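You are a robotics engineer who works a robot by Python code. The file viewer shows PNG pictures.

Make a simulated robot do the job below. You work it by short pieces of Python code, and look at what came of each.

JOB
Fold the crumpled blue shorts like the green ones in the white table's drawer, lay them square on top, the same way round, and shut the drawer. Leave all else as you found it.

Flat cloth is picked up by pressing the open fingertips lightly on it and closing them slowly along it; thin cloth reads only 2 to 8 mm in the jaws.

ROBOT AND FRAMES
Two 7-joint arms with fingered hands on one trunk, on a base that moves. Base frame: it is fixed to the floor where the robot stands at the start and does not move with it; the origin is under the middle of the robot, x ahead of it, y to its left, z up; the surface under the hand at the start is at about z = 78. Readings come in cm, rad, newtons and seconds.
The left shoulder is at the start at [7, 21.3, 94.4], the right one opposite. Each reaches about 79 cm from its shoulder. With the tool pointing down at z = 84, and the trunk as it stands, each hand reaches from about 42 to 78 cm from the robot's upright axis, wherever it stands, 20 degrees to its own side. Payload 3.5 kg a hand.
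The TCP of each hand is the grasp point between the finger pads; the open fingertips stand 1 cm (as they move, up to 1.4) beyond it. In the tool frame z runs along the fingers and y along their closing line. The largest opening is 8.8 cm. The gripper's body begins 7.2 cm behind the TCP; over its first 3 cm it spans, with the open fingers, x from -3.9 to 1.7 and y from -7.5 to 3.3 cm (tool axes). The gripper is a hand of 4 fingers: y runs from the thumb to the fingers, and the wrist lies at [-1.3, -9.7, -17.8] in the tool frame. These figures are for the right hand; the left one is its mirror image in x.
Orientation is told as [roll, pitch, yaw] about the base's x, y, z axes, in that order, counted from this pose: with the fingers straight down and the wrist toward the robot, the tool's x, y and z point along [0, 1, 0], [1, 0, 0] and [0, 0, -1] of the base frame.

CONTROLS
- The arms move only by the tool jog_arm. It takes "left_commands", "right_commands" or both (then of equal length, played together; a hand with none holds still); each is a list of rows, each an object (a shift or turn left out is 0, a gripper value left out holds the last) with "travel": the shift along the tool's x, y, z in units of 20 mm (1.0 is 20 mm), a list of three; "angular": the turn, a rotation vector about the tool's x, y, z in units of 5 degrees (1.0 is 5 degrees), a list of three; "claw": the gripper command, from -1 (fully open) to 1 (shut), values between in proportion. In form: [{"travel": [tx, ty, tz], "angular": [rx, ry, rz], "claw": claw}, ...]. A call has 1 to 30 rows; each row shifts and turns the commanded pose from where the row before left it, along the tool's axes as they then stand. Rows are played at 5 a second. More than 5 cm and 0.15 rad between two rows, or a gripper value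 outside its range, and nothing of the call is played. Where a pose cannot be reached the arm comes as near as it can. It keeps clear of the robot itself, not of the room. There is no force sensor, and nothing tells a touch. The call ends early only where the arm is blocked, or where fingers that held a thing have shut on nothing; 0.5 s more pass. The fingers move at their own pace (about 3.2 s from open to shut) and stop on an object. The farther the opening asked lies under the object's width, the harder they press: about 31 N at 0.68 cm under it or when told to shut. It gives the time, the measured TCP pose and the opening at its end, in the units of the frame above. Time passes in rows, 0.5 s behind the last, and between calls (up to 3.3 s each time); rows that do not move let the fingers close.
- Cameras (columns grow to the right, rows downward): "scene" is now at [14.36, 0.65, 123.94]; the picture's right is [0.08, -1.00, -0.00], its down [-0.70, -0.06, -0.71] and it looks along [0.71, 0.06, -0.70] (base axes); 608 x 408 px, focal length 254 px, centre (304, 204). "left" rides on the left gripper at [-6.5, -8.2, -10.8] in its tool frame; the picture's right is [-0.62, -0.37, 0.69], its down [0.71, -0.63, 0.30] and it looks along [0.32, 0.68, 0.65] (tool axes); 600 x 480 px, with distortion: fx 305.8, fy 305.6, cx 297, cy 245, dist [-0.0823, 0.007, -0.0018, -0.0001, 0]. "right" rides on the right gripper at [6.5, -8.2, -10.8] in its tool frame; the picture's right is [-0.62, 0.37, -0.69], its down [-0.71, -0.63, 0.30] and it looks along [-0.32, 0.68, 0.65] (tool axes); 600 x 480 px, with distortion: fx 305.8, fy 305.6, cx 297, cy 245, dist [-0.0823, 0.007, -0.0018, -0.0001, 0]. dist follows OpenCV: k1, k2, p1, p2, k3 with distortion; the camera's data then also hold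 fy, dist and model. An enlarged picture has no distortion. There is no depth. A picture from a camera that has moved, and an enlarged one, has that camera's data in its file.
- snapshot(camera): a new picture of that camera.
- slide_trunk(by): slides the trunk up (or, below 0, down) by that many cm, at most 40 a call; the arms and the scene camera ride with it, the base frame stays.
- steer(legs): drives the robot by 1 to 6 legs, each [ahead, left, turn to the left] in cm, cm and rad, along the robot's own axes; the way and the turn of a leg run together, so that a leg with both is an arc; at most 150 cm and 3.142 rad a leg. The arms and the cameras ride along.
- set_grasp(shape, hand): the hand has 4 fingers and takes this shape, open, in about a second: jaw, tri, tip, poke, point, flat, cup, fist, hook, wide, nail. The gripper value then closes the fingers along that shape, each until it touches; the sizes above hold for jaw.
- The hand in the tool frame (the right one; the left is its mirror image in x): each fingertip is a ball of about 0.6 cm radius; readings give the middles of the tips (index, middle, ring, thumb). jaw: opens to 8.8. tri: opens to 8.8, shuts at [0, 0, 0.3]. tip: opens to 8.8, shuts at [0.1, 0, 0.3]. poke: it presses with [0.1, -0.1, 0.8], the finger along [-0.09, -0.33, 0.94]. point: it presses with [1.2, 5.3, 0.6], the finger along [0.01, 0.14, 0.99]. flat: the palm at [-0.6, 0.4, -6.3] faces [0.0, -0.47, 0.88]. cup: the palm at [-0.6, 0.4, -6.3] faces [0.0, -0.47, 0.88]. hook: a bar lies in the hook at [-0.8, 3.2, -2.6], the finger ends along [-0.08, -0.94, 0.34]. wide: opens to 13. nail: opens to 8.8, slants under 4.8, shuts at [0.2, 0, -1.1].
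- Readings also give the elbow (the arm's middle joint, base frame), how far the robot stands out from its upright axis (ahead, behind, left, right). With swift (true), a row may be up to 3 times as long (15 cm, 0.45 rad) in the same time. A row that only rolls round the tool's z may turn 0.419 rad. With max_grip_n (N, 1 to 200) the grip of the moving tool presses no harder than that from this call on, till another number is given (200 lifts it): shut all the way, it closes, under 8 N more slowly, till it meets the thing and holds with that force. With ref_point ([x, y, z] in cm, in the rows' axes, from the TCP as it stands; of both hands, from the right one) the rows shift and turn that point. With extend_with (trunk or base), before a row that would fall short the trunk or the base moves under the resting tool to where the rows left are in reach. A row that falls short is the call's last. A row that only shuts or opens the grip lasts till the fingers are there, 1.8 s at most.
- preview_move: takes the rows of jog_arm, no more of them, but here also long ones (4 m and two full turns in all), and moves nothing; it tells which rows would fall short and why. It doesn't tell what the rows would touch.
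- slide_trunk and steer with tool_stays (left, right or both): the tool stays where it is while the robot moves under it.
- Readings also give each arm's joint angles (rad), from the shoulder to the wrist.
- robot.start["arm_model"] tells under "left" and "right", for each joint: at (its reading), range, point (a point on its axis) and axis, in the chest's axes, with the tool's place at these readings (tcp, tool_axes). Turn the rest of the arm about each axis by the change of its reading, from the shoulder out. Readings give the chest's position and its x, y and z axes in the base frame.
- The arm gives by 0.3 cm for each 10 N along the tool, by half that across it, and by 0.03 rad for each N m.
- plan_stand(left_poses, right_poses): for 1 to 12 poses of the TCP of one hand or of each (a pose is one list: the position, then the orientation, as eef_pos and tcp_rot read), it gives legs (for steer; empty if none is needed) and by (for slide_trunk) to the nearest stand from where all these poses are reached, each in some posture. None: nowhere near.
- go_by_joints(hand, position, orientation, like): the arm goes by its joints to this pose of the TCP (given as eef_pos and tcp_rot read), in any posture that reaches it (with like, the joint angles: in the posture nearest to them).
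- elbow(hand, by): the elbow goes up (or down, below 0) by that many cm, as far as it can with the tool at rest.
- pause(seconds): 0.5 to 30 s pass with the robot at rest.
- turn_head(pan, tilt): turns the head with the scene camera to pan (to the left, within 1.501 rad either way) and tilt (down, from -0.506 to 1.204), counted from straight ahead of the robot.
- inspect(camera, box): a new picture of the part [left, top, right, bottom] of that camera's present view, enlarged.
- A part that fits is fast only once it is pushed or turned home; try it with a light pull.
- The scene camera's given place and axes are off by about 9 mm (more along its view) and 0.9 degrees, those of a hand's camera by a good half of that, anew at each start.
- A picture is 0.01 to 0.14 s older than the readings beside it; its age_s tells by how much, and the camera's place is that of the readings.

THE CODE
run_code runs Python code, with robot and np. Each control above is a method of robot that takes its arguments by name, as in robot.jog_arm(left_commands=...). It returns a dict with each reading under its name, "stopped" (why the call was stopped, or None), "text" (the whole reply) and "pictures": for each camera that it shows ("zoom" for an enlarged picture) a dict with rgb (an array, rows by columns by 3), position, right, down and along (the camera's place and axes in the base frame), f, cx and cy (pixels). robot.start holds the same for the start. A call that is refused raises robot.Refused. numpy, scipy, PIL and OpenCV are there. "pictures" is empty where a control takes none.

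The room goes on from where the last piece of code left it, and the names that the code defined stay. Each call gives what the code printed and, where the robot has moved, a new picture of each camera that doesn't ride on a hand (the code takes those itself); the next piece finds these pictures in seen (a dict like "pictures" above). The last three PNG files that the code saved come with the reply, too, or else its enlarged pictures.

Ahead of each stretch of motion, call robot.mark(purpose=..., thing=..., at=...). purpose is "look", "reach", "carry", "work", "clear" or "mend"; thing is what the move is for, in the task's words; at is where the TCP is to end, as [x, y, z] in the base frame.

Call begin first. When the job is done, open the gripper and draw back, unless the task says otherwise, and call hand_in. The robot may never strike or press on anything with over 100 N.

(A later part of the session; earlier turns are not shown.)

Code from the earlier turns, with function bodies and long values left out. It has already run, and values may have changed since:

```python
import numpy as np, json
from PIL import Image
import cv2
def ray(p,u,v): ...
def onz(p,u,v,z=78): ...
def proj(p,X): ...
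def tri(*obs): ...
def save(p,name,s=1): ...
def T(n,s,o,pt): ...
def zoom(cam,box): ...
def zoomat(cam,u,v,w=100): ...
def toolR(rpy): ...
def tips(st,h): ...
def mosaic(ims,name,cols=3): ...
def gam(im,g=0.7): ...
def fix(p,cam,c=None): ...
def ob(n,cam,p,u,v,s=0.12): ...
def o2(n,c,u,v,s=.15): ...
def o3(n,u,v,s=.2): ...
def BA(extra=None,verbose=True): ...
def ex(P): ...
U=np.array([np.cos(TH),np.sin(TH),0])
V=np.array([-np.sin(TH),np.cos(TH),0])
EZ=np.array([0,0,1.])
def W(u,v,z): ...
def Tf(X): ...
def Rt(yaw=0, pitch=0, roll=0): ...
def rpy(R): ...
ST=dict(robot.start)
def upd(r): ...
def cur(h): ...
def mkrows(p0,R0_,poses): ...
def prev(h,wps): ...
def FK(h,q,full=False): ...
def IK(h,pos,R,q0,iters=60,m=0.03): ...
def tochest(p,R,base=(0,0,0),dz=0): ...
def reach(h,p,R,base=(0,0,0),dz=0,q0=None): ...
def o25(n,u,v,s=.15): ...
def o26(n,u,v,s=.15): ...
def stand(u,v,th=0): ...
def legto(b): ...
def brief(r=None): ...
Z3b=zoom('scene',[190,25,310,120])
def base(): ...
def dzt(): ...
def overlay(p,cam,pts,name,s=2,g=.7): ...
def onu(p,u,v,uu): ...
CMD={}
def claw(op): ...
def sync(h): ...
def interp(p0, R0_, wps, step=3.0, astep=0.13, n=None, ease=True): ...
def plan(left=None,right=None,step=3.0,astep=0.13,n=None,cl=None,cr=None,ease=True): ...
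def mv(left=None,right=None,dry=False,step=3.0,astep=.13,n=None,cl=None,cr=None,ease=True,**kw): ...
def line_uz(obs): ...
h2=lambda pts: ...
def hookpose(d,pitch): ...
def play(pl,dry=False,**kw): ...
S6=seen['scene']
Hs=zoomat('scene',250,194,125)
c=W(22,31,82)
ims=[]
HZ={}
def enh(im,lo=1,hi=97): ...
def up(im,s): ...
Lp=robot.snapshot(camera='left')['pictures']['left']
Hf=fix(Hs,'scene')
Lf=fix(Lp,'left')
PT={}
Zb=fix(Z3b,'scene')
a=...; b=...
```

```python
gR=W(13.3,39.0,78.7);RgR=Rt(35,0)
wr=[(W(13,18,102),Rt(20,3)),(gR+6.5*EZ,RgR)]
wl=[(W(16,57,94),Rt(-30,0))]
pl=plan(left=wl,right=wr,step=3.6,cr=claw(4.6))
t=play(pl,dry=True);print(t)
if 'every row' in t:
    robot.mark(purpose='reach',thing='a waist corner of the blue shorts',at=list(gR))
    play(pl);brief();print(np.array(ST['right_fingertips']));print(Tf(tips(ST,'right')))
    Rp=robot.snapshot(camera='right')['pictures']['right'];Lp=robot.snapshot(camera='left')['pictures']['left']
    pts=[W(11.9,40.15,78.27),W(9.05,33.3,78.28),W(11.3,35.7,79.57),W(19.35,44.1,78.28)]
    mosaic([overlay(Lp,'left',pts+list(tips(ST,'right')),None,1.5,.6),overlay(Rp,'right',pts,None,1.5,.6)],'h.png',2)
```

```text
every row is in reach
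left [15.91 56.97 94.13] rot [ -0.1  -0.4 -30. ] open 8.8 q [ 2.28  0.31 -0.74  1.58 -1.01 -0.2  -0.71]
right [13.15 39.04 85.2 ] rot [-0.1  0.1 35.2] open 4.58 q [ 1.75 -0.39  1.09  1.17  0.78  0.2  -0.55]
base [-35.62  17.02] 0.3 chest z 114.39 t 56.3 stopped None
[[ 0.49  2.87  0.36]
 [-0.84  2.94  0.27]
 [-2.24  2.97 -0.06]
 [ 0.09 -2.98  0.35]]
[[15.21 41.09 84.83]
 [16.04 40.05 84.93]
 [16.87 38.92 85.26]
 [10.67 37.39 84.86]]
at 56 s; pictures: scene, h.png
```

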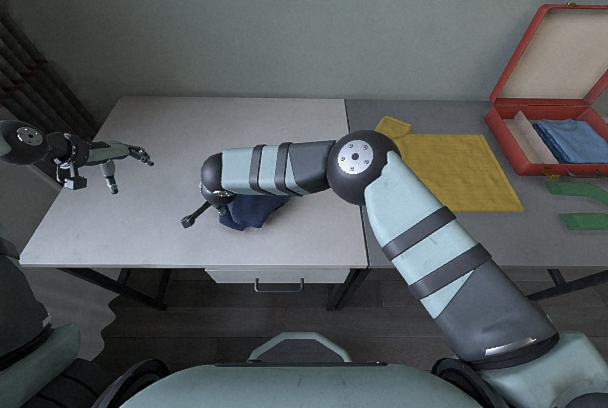

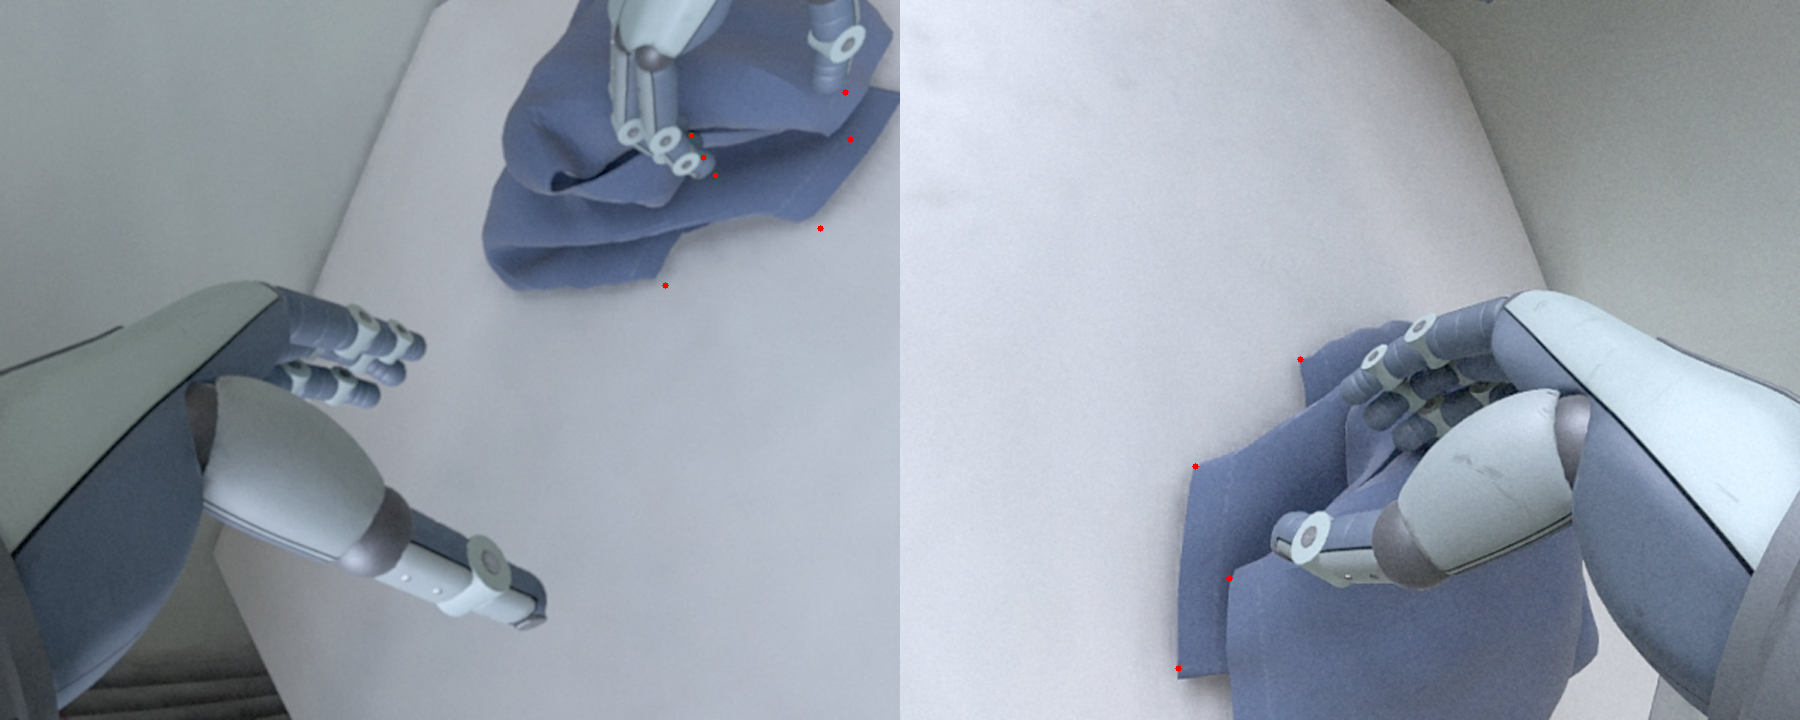

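```python
def err(h):
    e=cur(h)[0]-CMD[h][0];return np.array([e@U,e@V,e[2]])
Rf=fix(Rp,'right')
print([Tf(onz(Rf,(a-900)/1.5,b/1.5,z_)) for a,b,z_ in((1195,466,78.3),(1232,453,78.5),(1305,405,79.3),(1178,679,78.3))])
gR=W(13.4,38.75,79.0)
print('err0',err('right'))
mv(right=[(gR+1.5*EZ,RgR)],step=2);print(err('right'))
mv(right=[(gR,RgR)],step=.5,ease=False);print(err('right'),np.array(ST['right_fingertips']));brief()
def both(pts=[],name='h.png',zl=None):
    global Lp,Rp
    Rp=robot.snapshot(camera='right')['pictures']['right'];Lp=robot.snapshot(camera='left')['pictures']['left']
    mosaic([overlay(Lp,'left',pts,None,1.5,.6),overlay(Rp,'right',pts,None,1.5,.6)],name,2)
both()
a=zoomat('left',500,120,200);b=zoomat('right',280,320,200);mosaic([up(gam(a['rgb'],.6),1.5),up(gam(b['rgb'],.6),1.5)],'z.png',2)
```

```text
[array([11.88, 40.12, 78.3 ]), array([13.62, 40.22, 78.5 ]), array([17.83, 41.49, 79.3 ]), array([ 8.95, 32.95, 78.3 ])]
err0 [-0.15  0.04  0.  ]
[-0.05  0.02  0.01]
[-0.07  0.11  0.1 ] [[ 0.49  2.87  0.36]
 [-0.84  2.94  0.27]
 [-2.24  2.97 -0.06]
 [ 0.09 -2.98  0.35]]
left [15.83 56.99 94.16] rot [  0.   -0.4 -30. ] open 8.8 q [ 2.29  0.3  -0.75  1.59 -1.01 -0.2  -0.71]
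right [13.33 38.86 79.1 ] rot [-0.2  0.  35.2] open 4.58 q [ 1.54 -0.39  1.08  1.05  0.72  0.3  -0.71]
base [-35.62  17.02] 0.3 chest z 114.31 t 58.5 stopped None
at 59 s; pictures: scene, h.png, z.png
```

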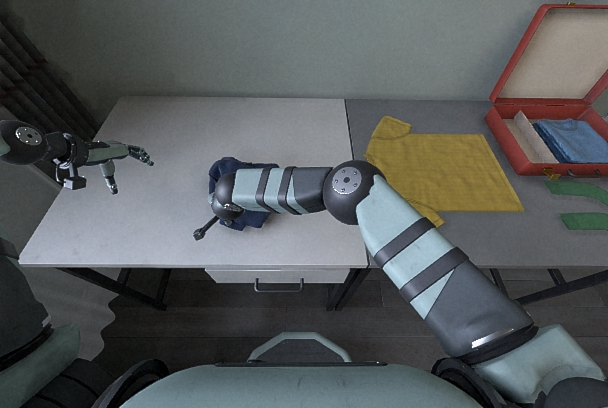

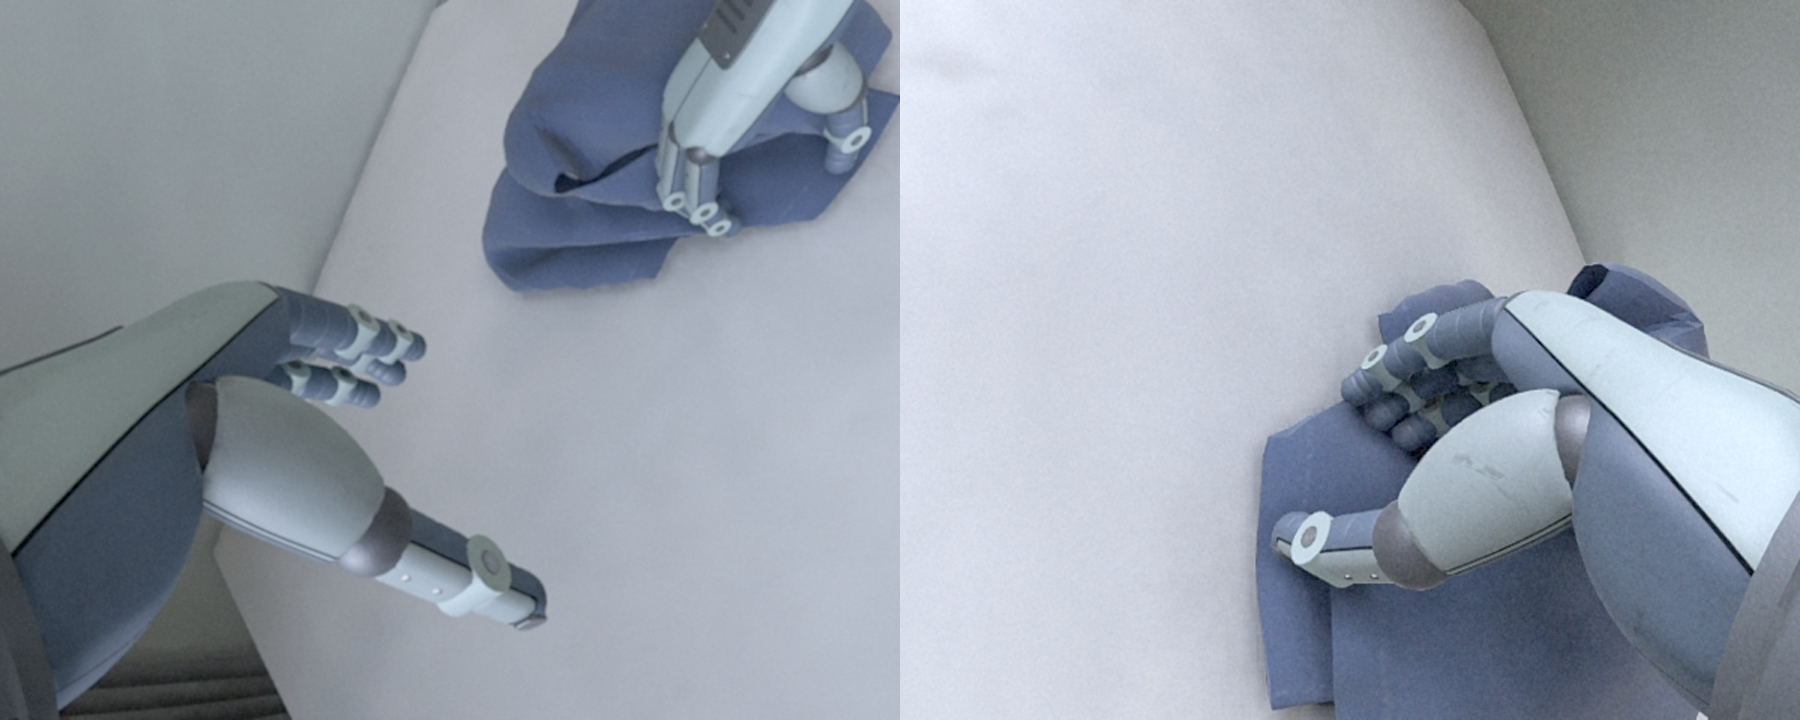

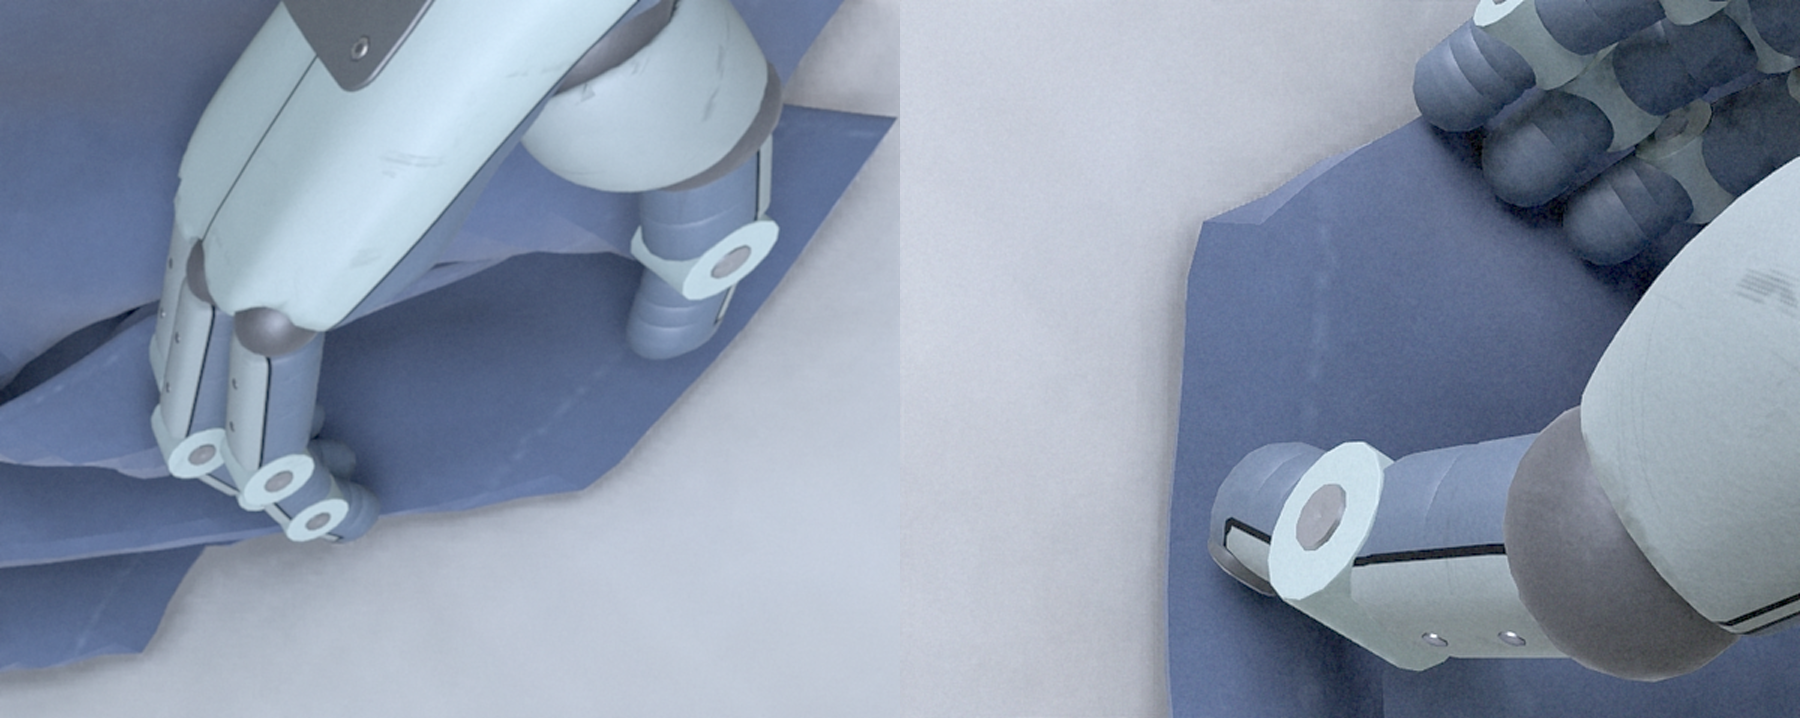

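```python
gR=W(13.4,38.75,78.7)
mv(right=[(gR,RgR)],n=2,ease=False);print(err('right'),np.array(ST['right_fingertips']),np.degrees(ST['right_tcp_rot']))
e=err('right')
if e[2]<0.15:
    gR=gR-0.25*EZ;mv(right=[(gR,RgR)],n=2,ease=False);print(err('right'),np.array(ST['right_fingertips']),np.degrees(ST['right_tcp_rot']))
```

```text
[-0.06  0.05  0.25] [[ 0.49  2.87  0.36]
 [-0.84  2.94  0.27]
 [-2.24  2.97 -0.06]
 [ 0.09 -2.98  0.35]] [-0.17 -0.17 27.79]
at 59 s; pictures: scene
```

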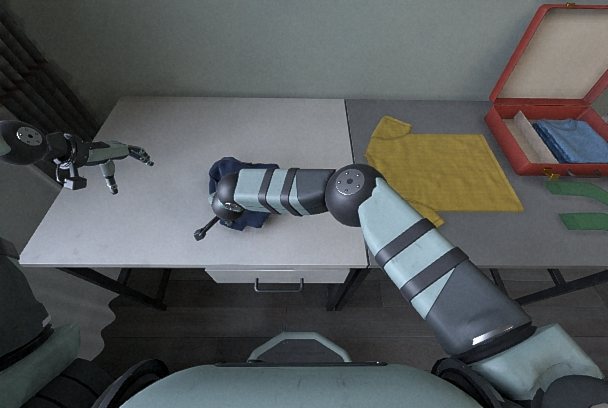

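```python
def closeslow(hs,ops=(3.8,3.0,2.2,1.4,0,0)):
    play({h:[(CMD[h][0],CMD[h][1],claw(o)) for o in ops] for h in hs})
closeslow(['right']);print(err('right'),np.array(ST['right_fingertips']));brief()
a=zoomat('left',500,120,200);b=zoomat('right',280,320,200);mosaic([up(gam(a['rgb'],.6),1.5),up(gam(b['rgb'],.6),1.5)],'z.png',2)
```

```text
[-0.03  0.04  0.14] [[ 0.6   1.03  0.28]
 [-1.06  0.67  0.12]
 [-2.35  0.48  0.05]
 [ 0.38  0.39 -0.37]]
left [15.84 57.   94.15] rot [  0.   -0.4 -30. ] open 8.8 q [ 2.29  0.31 -0.75  1.59 -1.01 -0.2  -0.71]
right [13.37 38.79 78.84] rot [-0.3  0.  35.2] open 0.69 q [ 1.5  -0.38  1.13  1.03  0.74  0.34 -0.77]
base [-35.62  17.02] 0.3 chest z 114.35 t 61.3 stopped None
at 62 s; pictures: scene, z.png
```

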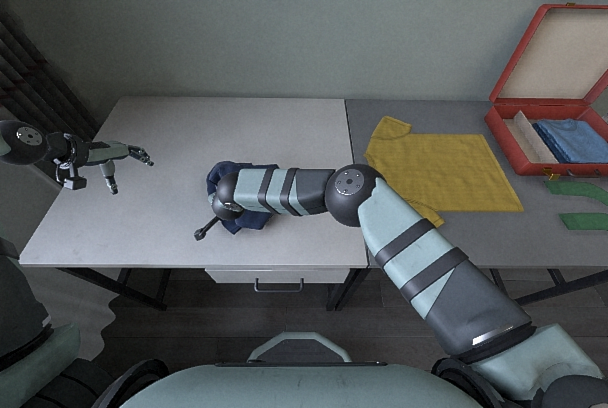

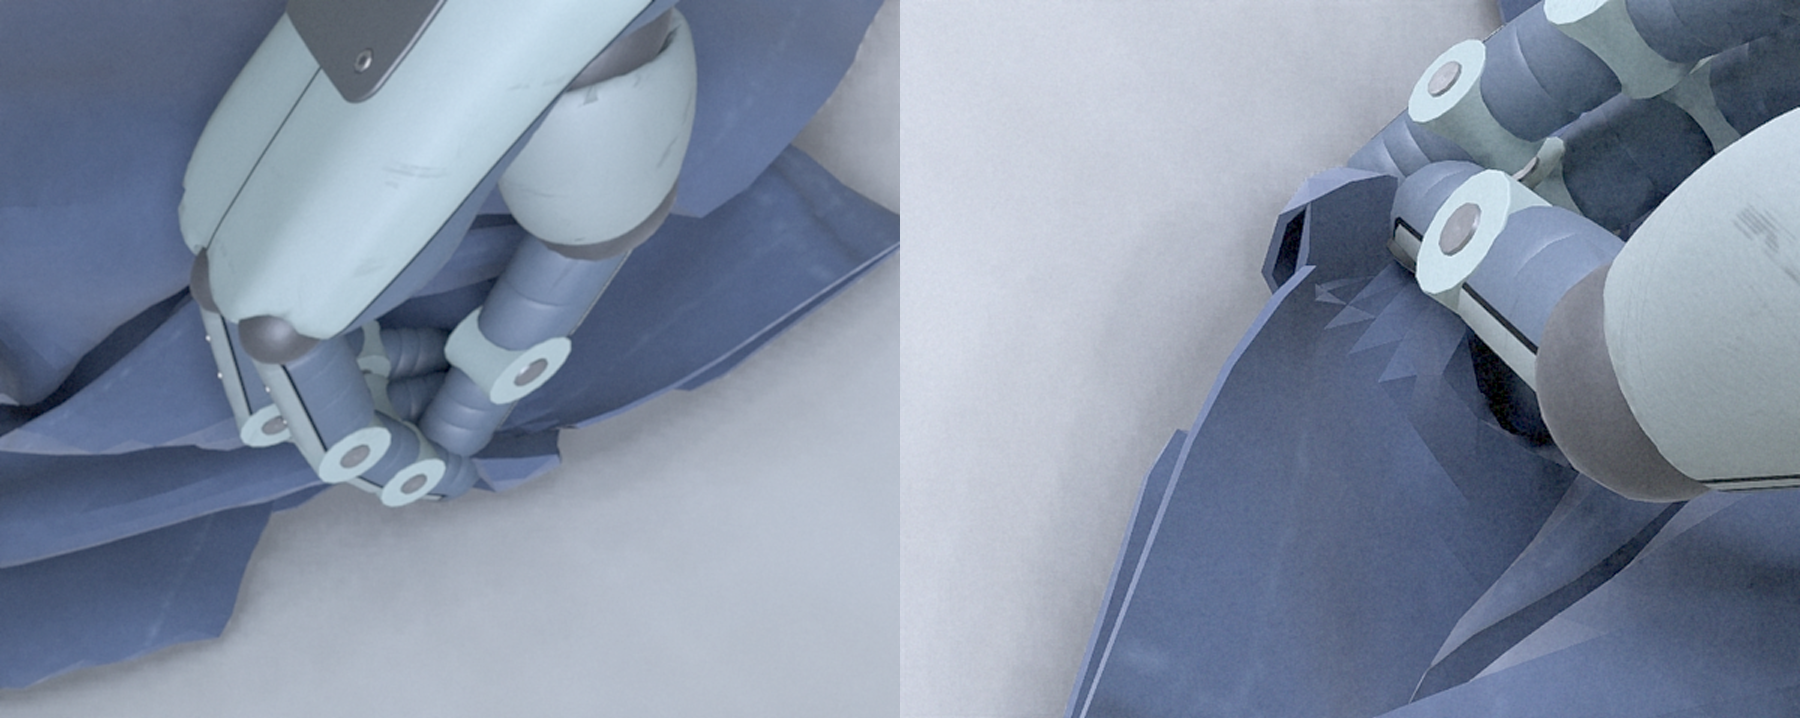

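```python
robot.mark(purpose='work',thing='the blue shorts (open the heap by a waist corner)',at=list(W(10,20,97)))
mv(right=[(W(12.5,39,84),RgR),(W(10,32,93),Rt(30,0)),(W(9,20,97),Rt(25,0))],step=2.0);brief();print(np.array(ST['right_fingertips']))
both()
Hs=zoomat('scene',265,200,190);_=overlay(Hs,'scene',[],'z.png',2.5,.55)
```

```text
!! ['stopped in row 6 (right hand): the held thing left the tool; the commanded pose is now the measured one']
STOP stopped in row 6 (right hand): the held thing left the tool; the commanded pose is now the measured one {'right': array([  4.81,  16.37, -10.17])}
left [15.84 56.94 94.19] rot [  0.   -0.4 -30. ] open 8.8 q [ 2.29  0.3  -0.75  1.59 -1.01 -0.2  -0.71]
right [11.65 36.85 86.83] rot [-0.1  0.  33.6] open 0.0 q [ 1.68 -0.26  1.3   1.32  0.96  0.37 -0.6 ]
base [-35.62  17.02] 0.3 chest z 114.28 t 64.2 stopped stopped in row 6 (right hand): the held thing left the tool; the commanded pose is now the measured one
[[ 0.42 -0.46  0.03]
 [-0.9  -0.16  0.  ]
 [-2.28  0.03  0.05]
 [-0.24  1.51 -0.84]]
at 64 s; pictures: scene, h.png, z.png
```

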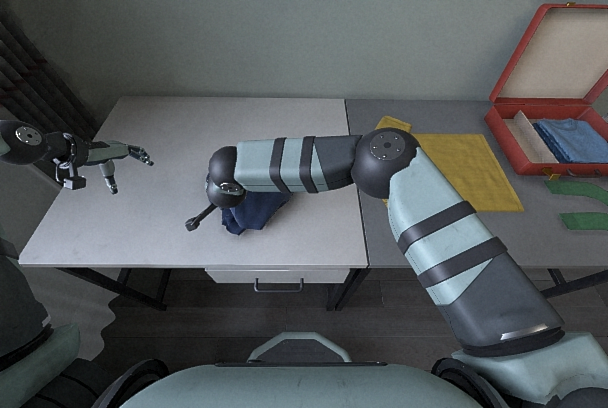

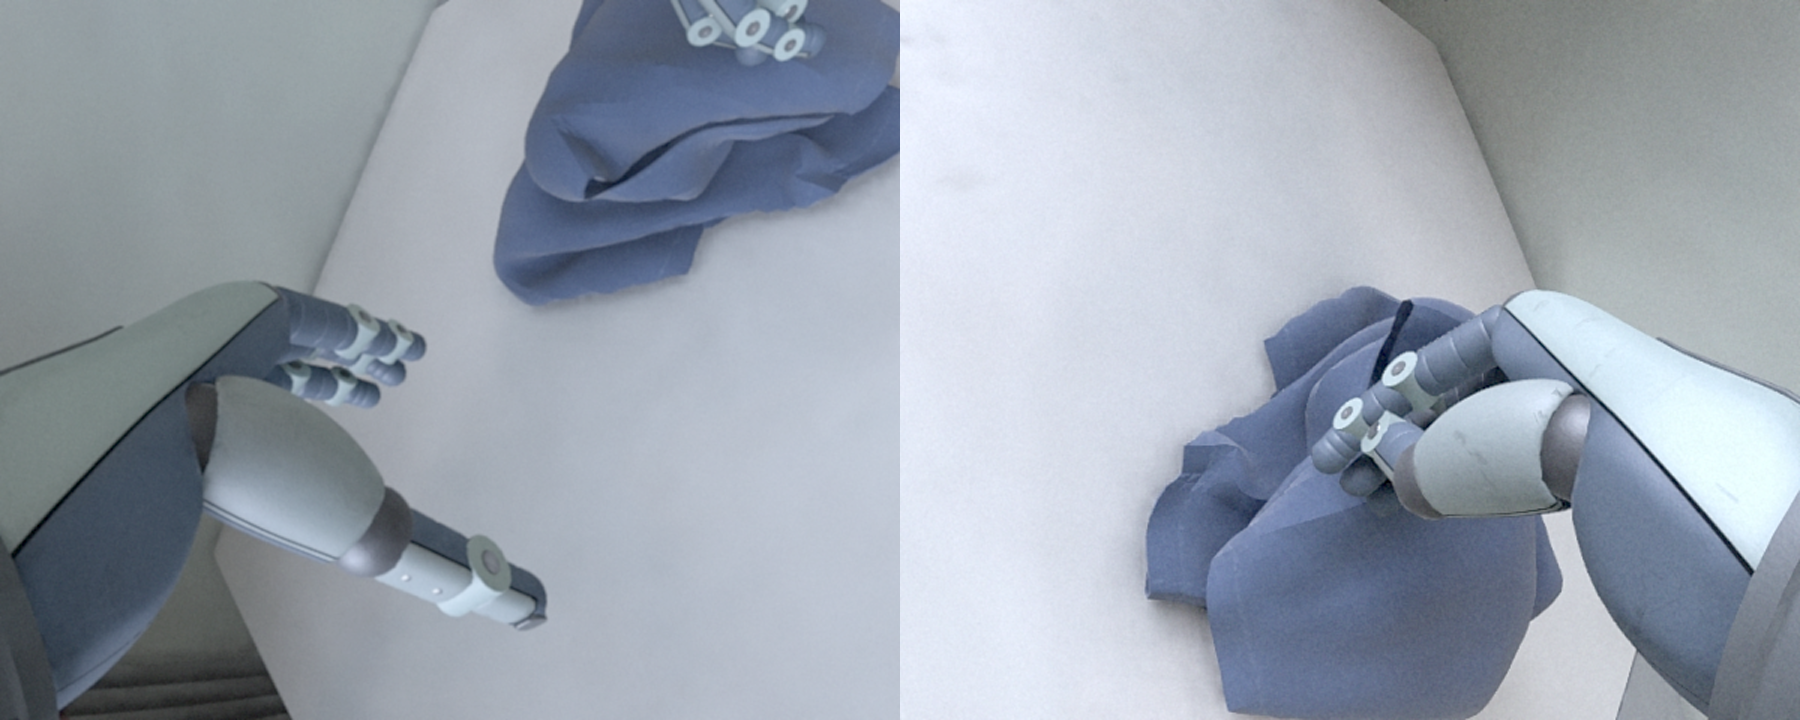

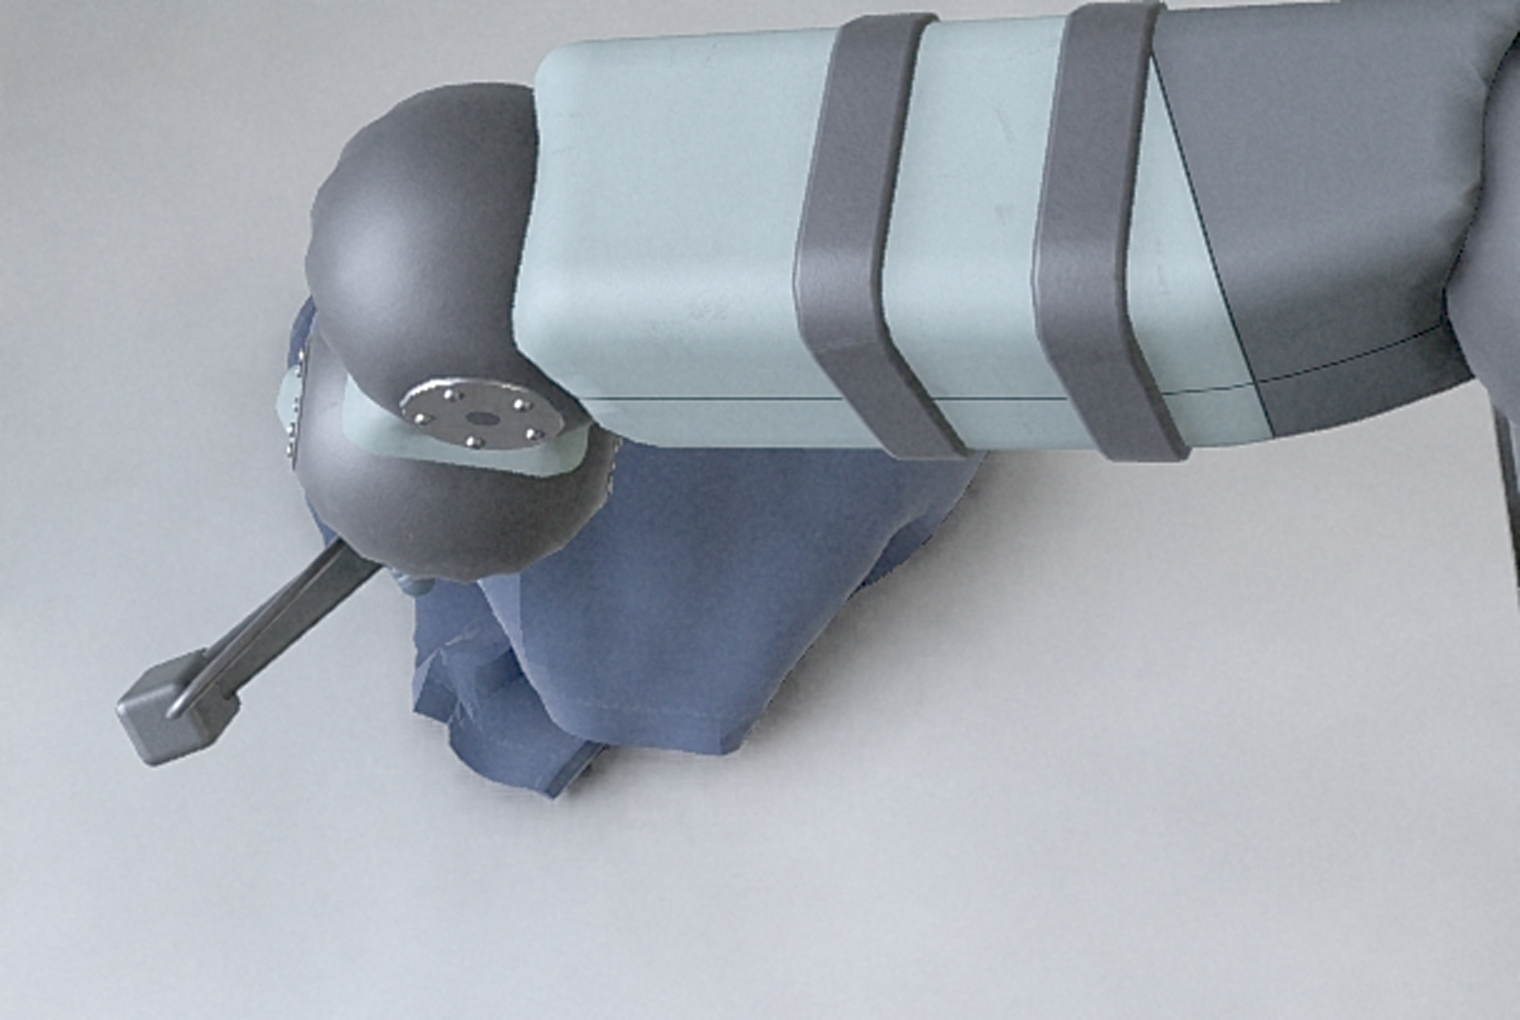

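```python
a=zoomat('left',520,110,160);b=zoomat('right',230,340,170);c=zoomat('scene',233,225,50)
Zc=(a,b,c)
mosaic([up(gam(a['rgb'],.6),1.5),up(gam(b['rgb'],.6),1.5),up(gam(c['rgb'],.6),1.5)],'z.png',2)
```

```text
at 64 s; pictures: z.png
```

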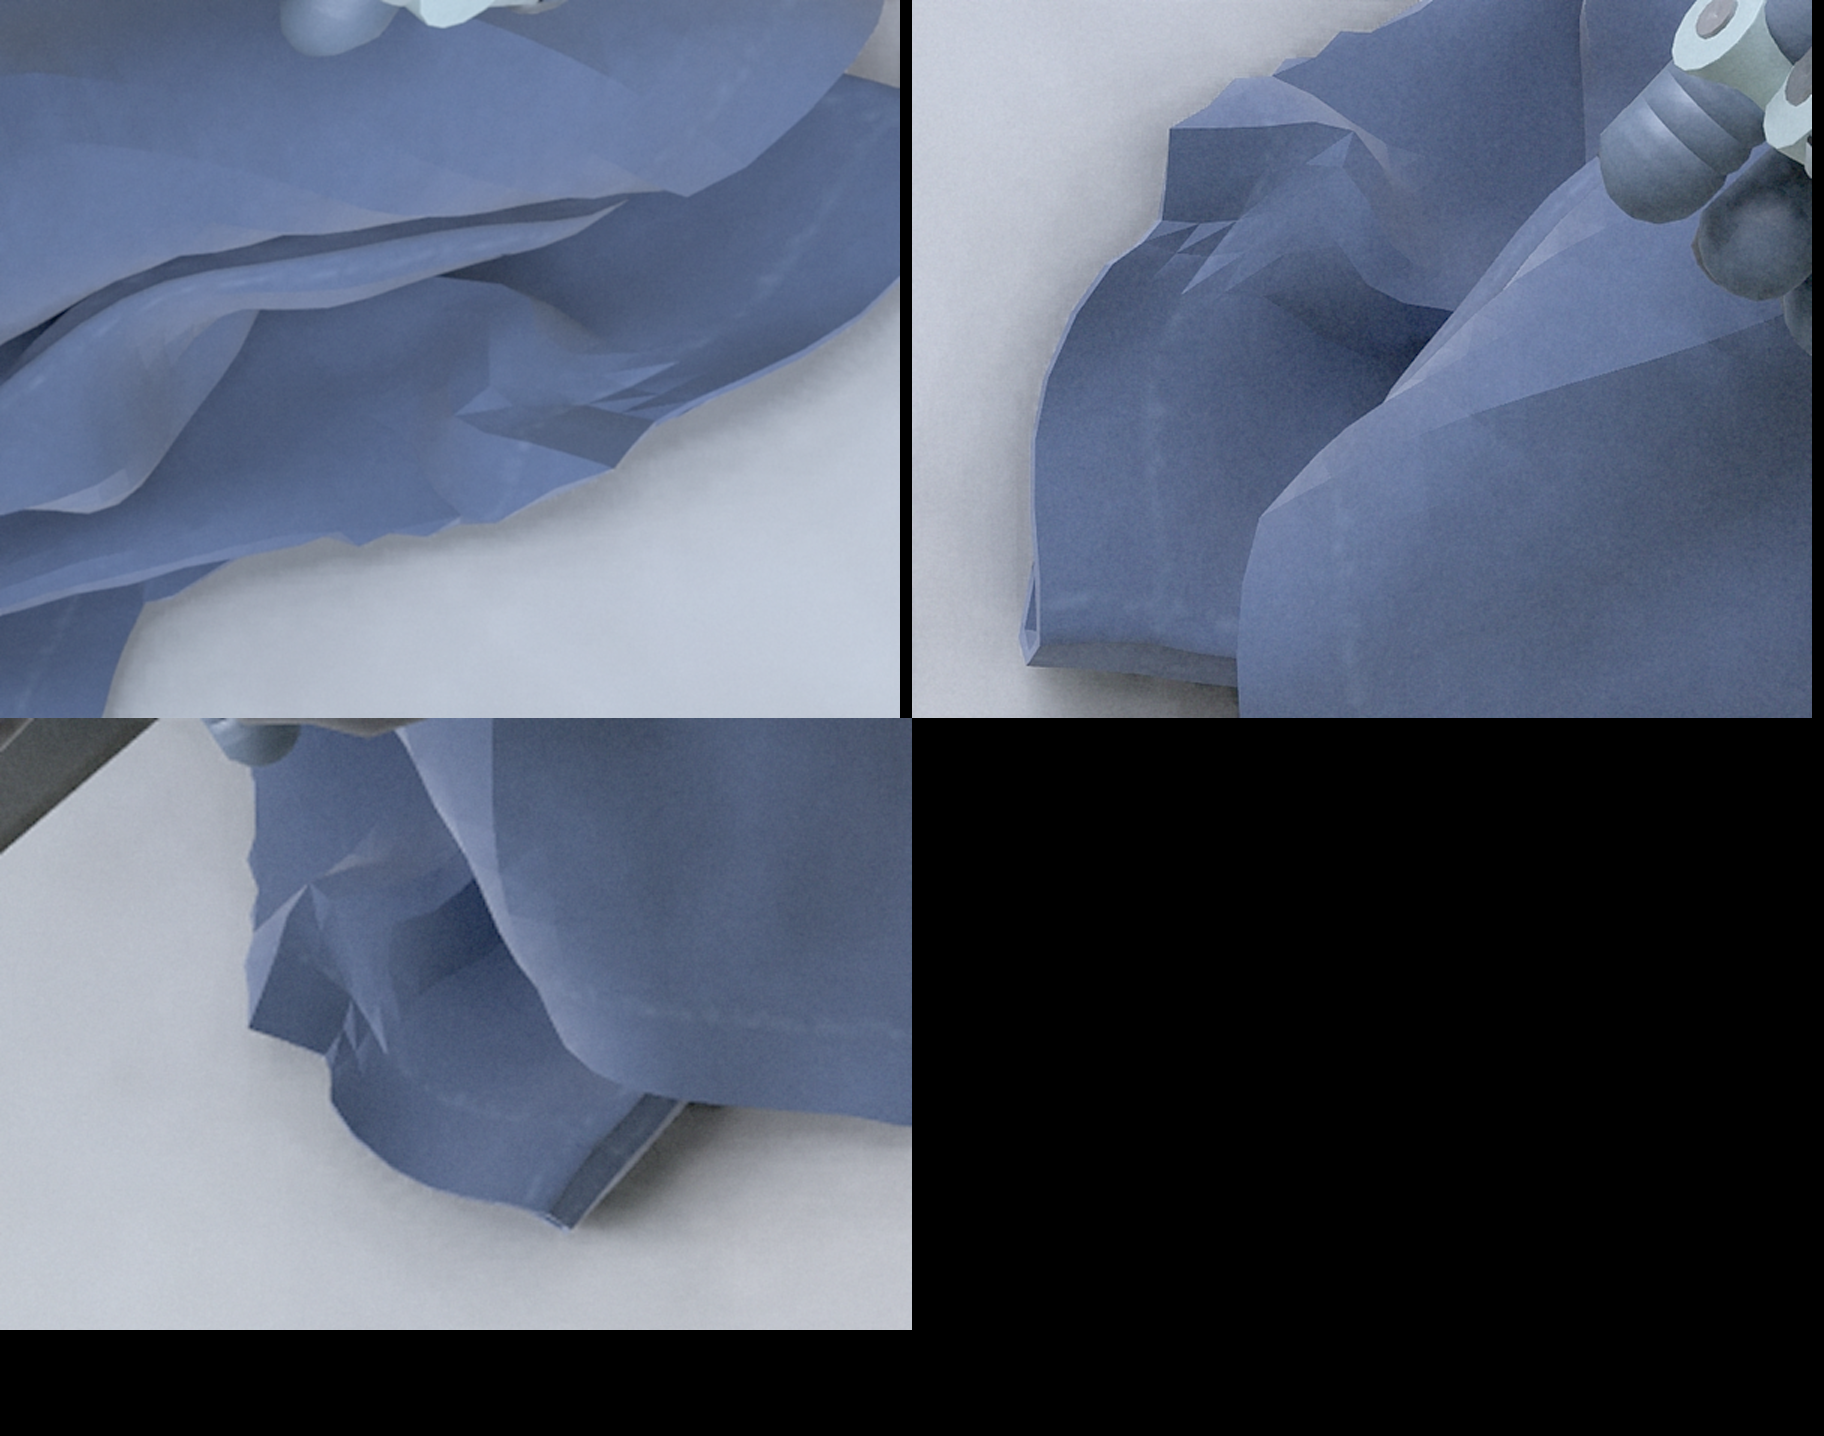

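```python
la,rb,sc=fix(Zc[0],'left'),fix(Zc[1],'right'),fix(Zc[2],'scene')
PT={}
for n,r_,s_,l_ in (('apex',(1352,130),(311,885),(457,414)),('hb',(1170,128),(249,1028),(614,467)),('he',(1028,665),(570,1228),None),('hc',(1260,518),(567,1047),(688,195)),('notch',(1160,221),(325,1054),(652,425)),('ridge_end',(1440,305),(470,875),None),('tooth',(1182,293),(386,1053),(673,363))):
    X,e=tri((rb,(r_[0]-912)/1.5,r_[1]/1.5),(sc,s_[0]/1.5,(s_[1]-718)/1.5));PT[n]=X
    s=''
    if l_:
        X2,e2=tri((rb,(r_[0]-912)/1.5,r_[1]/1.5),(la,l_[0]/1.5,l_[1]/1.5));s=f'{Tf(X2)} {np.round(e2,2)}'
    print(n,Tf(X),np.round(e,2),s)
```

```text
apex [12.54 38.23 80.13] [0.01 0.01] [13.02 38.11 79.99] [0.34 0.34]
hb [10.43 38.95 79.51] [0.01 0.01] [10.92 38.86 79.29] [0.34 0.34]
he [ 7.4  33.81 79.08] [0.03 0.03] 
hc [10.14 34.15 79.54] [0.02 0.02] [11.14 33.75 78.74] [0.54 0.54]
notch [10.23 37.89 79.05] [0. 0.] [10.76 37.78 78.7 ] [0.34 0.34]
ridge_end [12.52 35.72 80.73] [0.11 0.11] 
tooth [10.22 36.96 79.11] [0.01 0.01] [10.72 36.82 78.86] [0.36 0.36]
at 64 s; pictures: none, as the robot has not moved
```

```python
gR=W(12.5,38.0,79.1);RgR=Rt(18,0)
robot.mark(purpose='mend',thing='the edge of the blue shorts (grip anew)',at=list(gR))
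p0,R0_=CMD['right']
pl=plan(right=[(gR+5*EZ,RgR)],n=9,cr=claw(6.0),ease=False)
play(pl,max_grip_n=10);print(ST['right_opening'],np.array(ST['right_fingertips']))
mv(right=[(gR,RgR)],step=1.3);print(err('right'),ST['right_opening'])
def hz(name='z.png',l=(520,110,160),r=(280,320,200)):
    a=zoomat('left',*l);b=zoomat('right',*r);m=[up(gam(a['rgb'],.6),1.2),up(gam(b['rgb'],.6),1.2)];return m
m1=hz()
closeslow(['right'],(5,4,3,2.0));print(err('right'),ST['right_opening'],np.array(ST['right_fingertips']))
mosaic(m1+hz(),'z.png',2)
```

```text
5.9 [[ 0.48  3.63  0.38]
 [-0.83  3.59  0.31]
 [-2.32  3.6   0.02]
 [-0.06 -3.55  0.28]]
[-0.02 -0.03  0.3 ] 5.9
[-0.04 -0.02  0.11] 2.1 [[ 0.36  1.29  0.2 ]
 [-0.91  1.58  0.11]
 [-2.34  1.57  0.11]
 [ 0.06 -0.59 -0.08]]
at 72 s; pictures: scene, z.png
```

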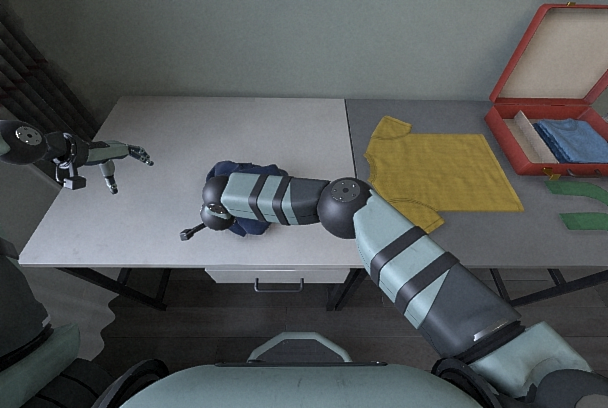

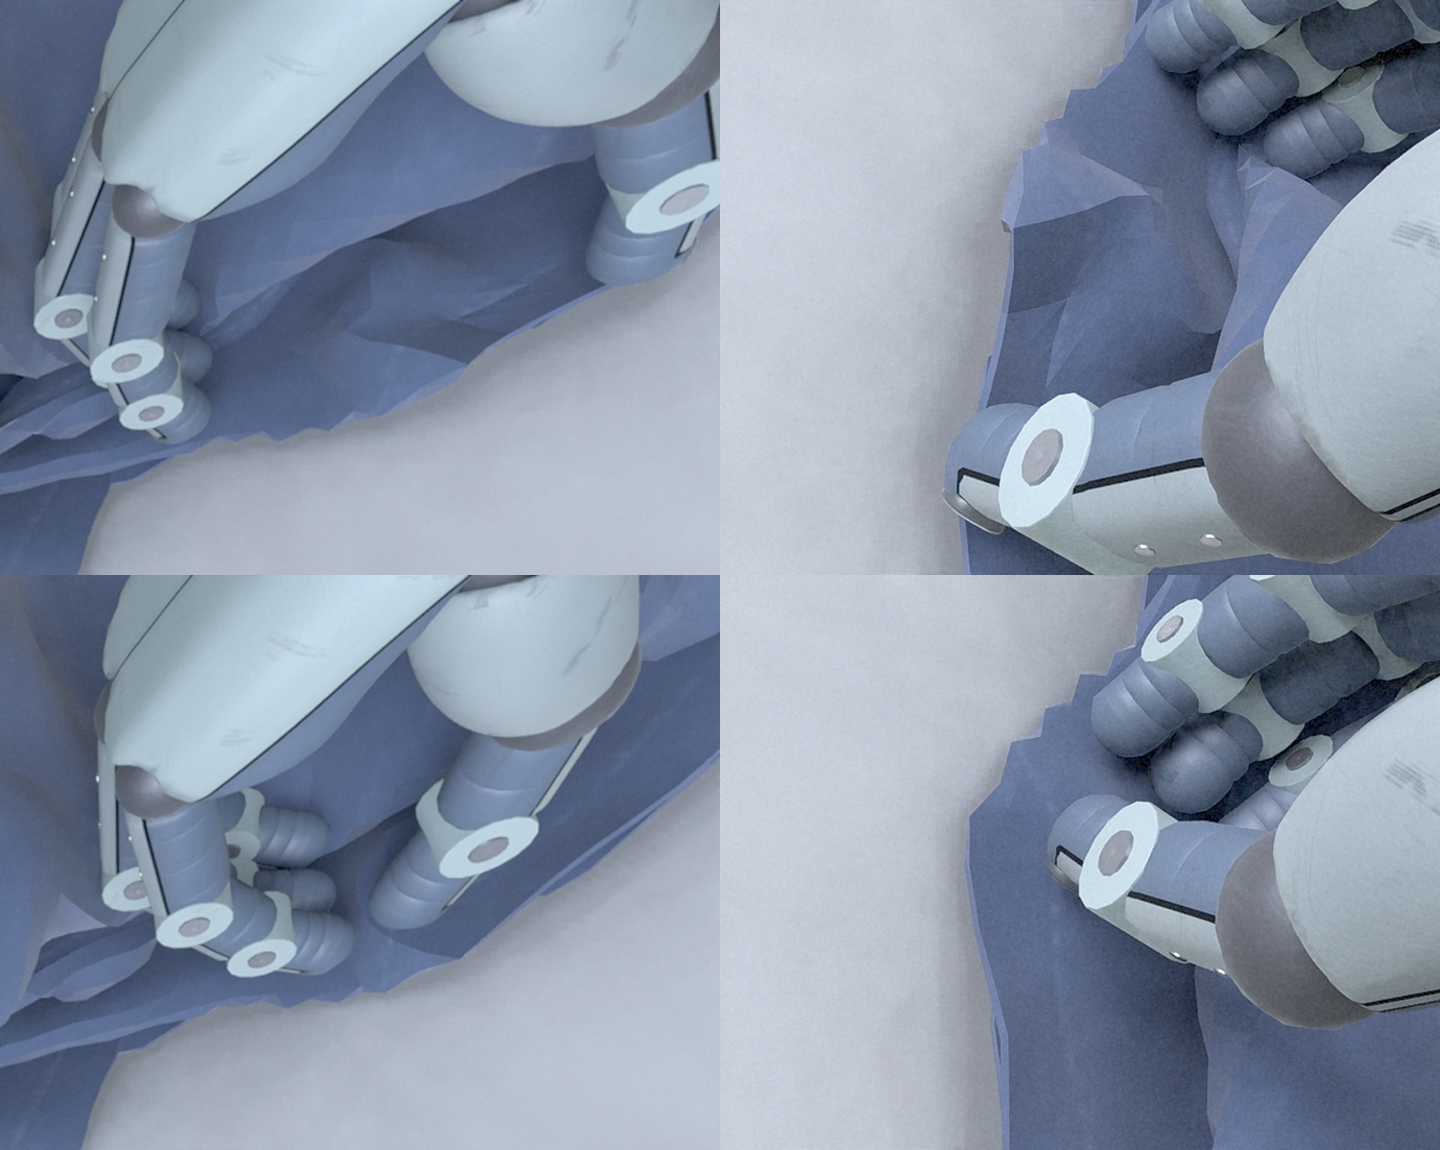

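```python
robot.mark(purpose='clear',thing='the blue shorts',at=list(W(12,8,97)))
wr=[(gR+6*EZ-1*U,RgR),(W(9,28,93),Rt(20,0)),(W(12,8,97),Rt(25,5))]
mv(right=wr,step=3.5,cr=claw(7));brief()
both()
Hs=zoomat('scene',250,194,125);_=overlay(Hs,'scene',[],'z.png',2.5,.55)
```

```text
left [15.85 56.99 94.15] rot [  0.   -0.4 -30. ] open 8.8 q [ 2.29  0.31 -0.75  1.58 -1.01 -0.2  -0.71]
right [11.91  7.93 97.15] rot [-0.2 -4.8 24.9] open 6.89 q [ 2.01  0.73  1.29  2.22  1.02  0.37 -0.55]
base [-35.62  17.02] 0.3 chest z 114.3 t 74.9 stopped None
at 75 s; pictures: scene, h.png, z.png
```

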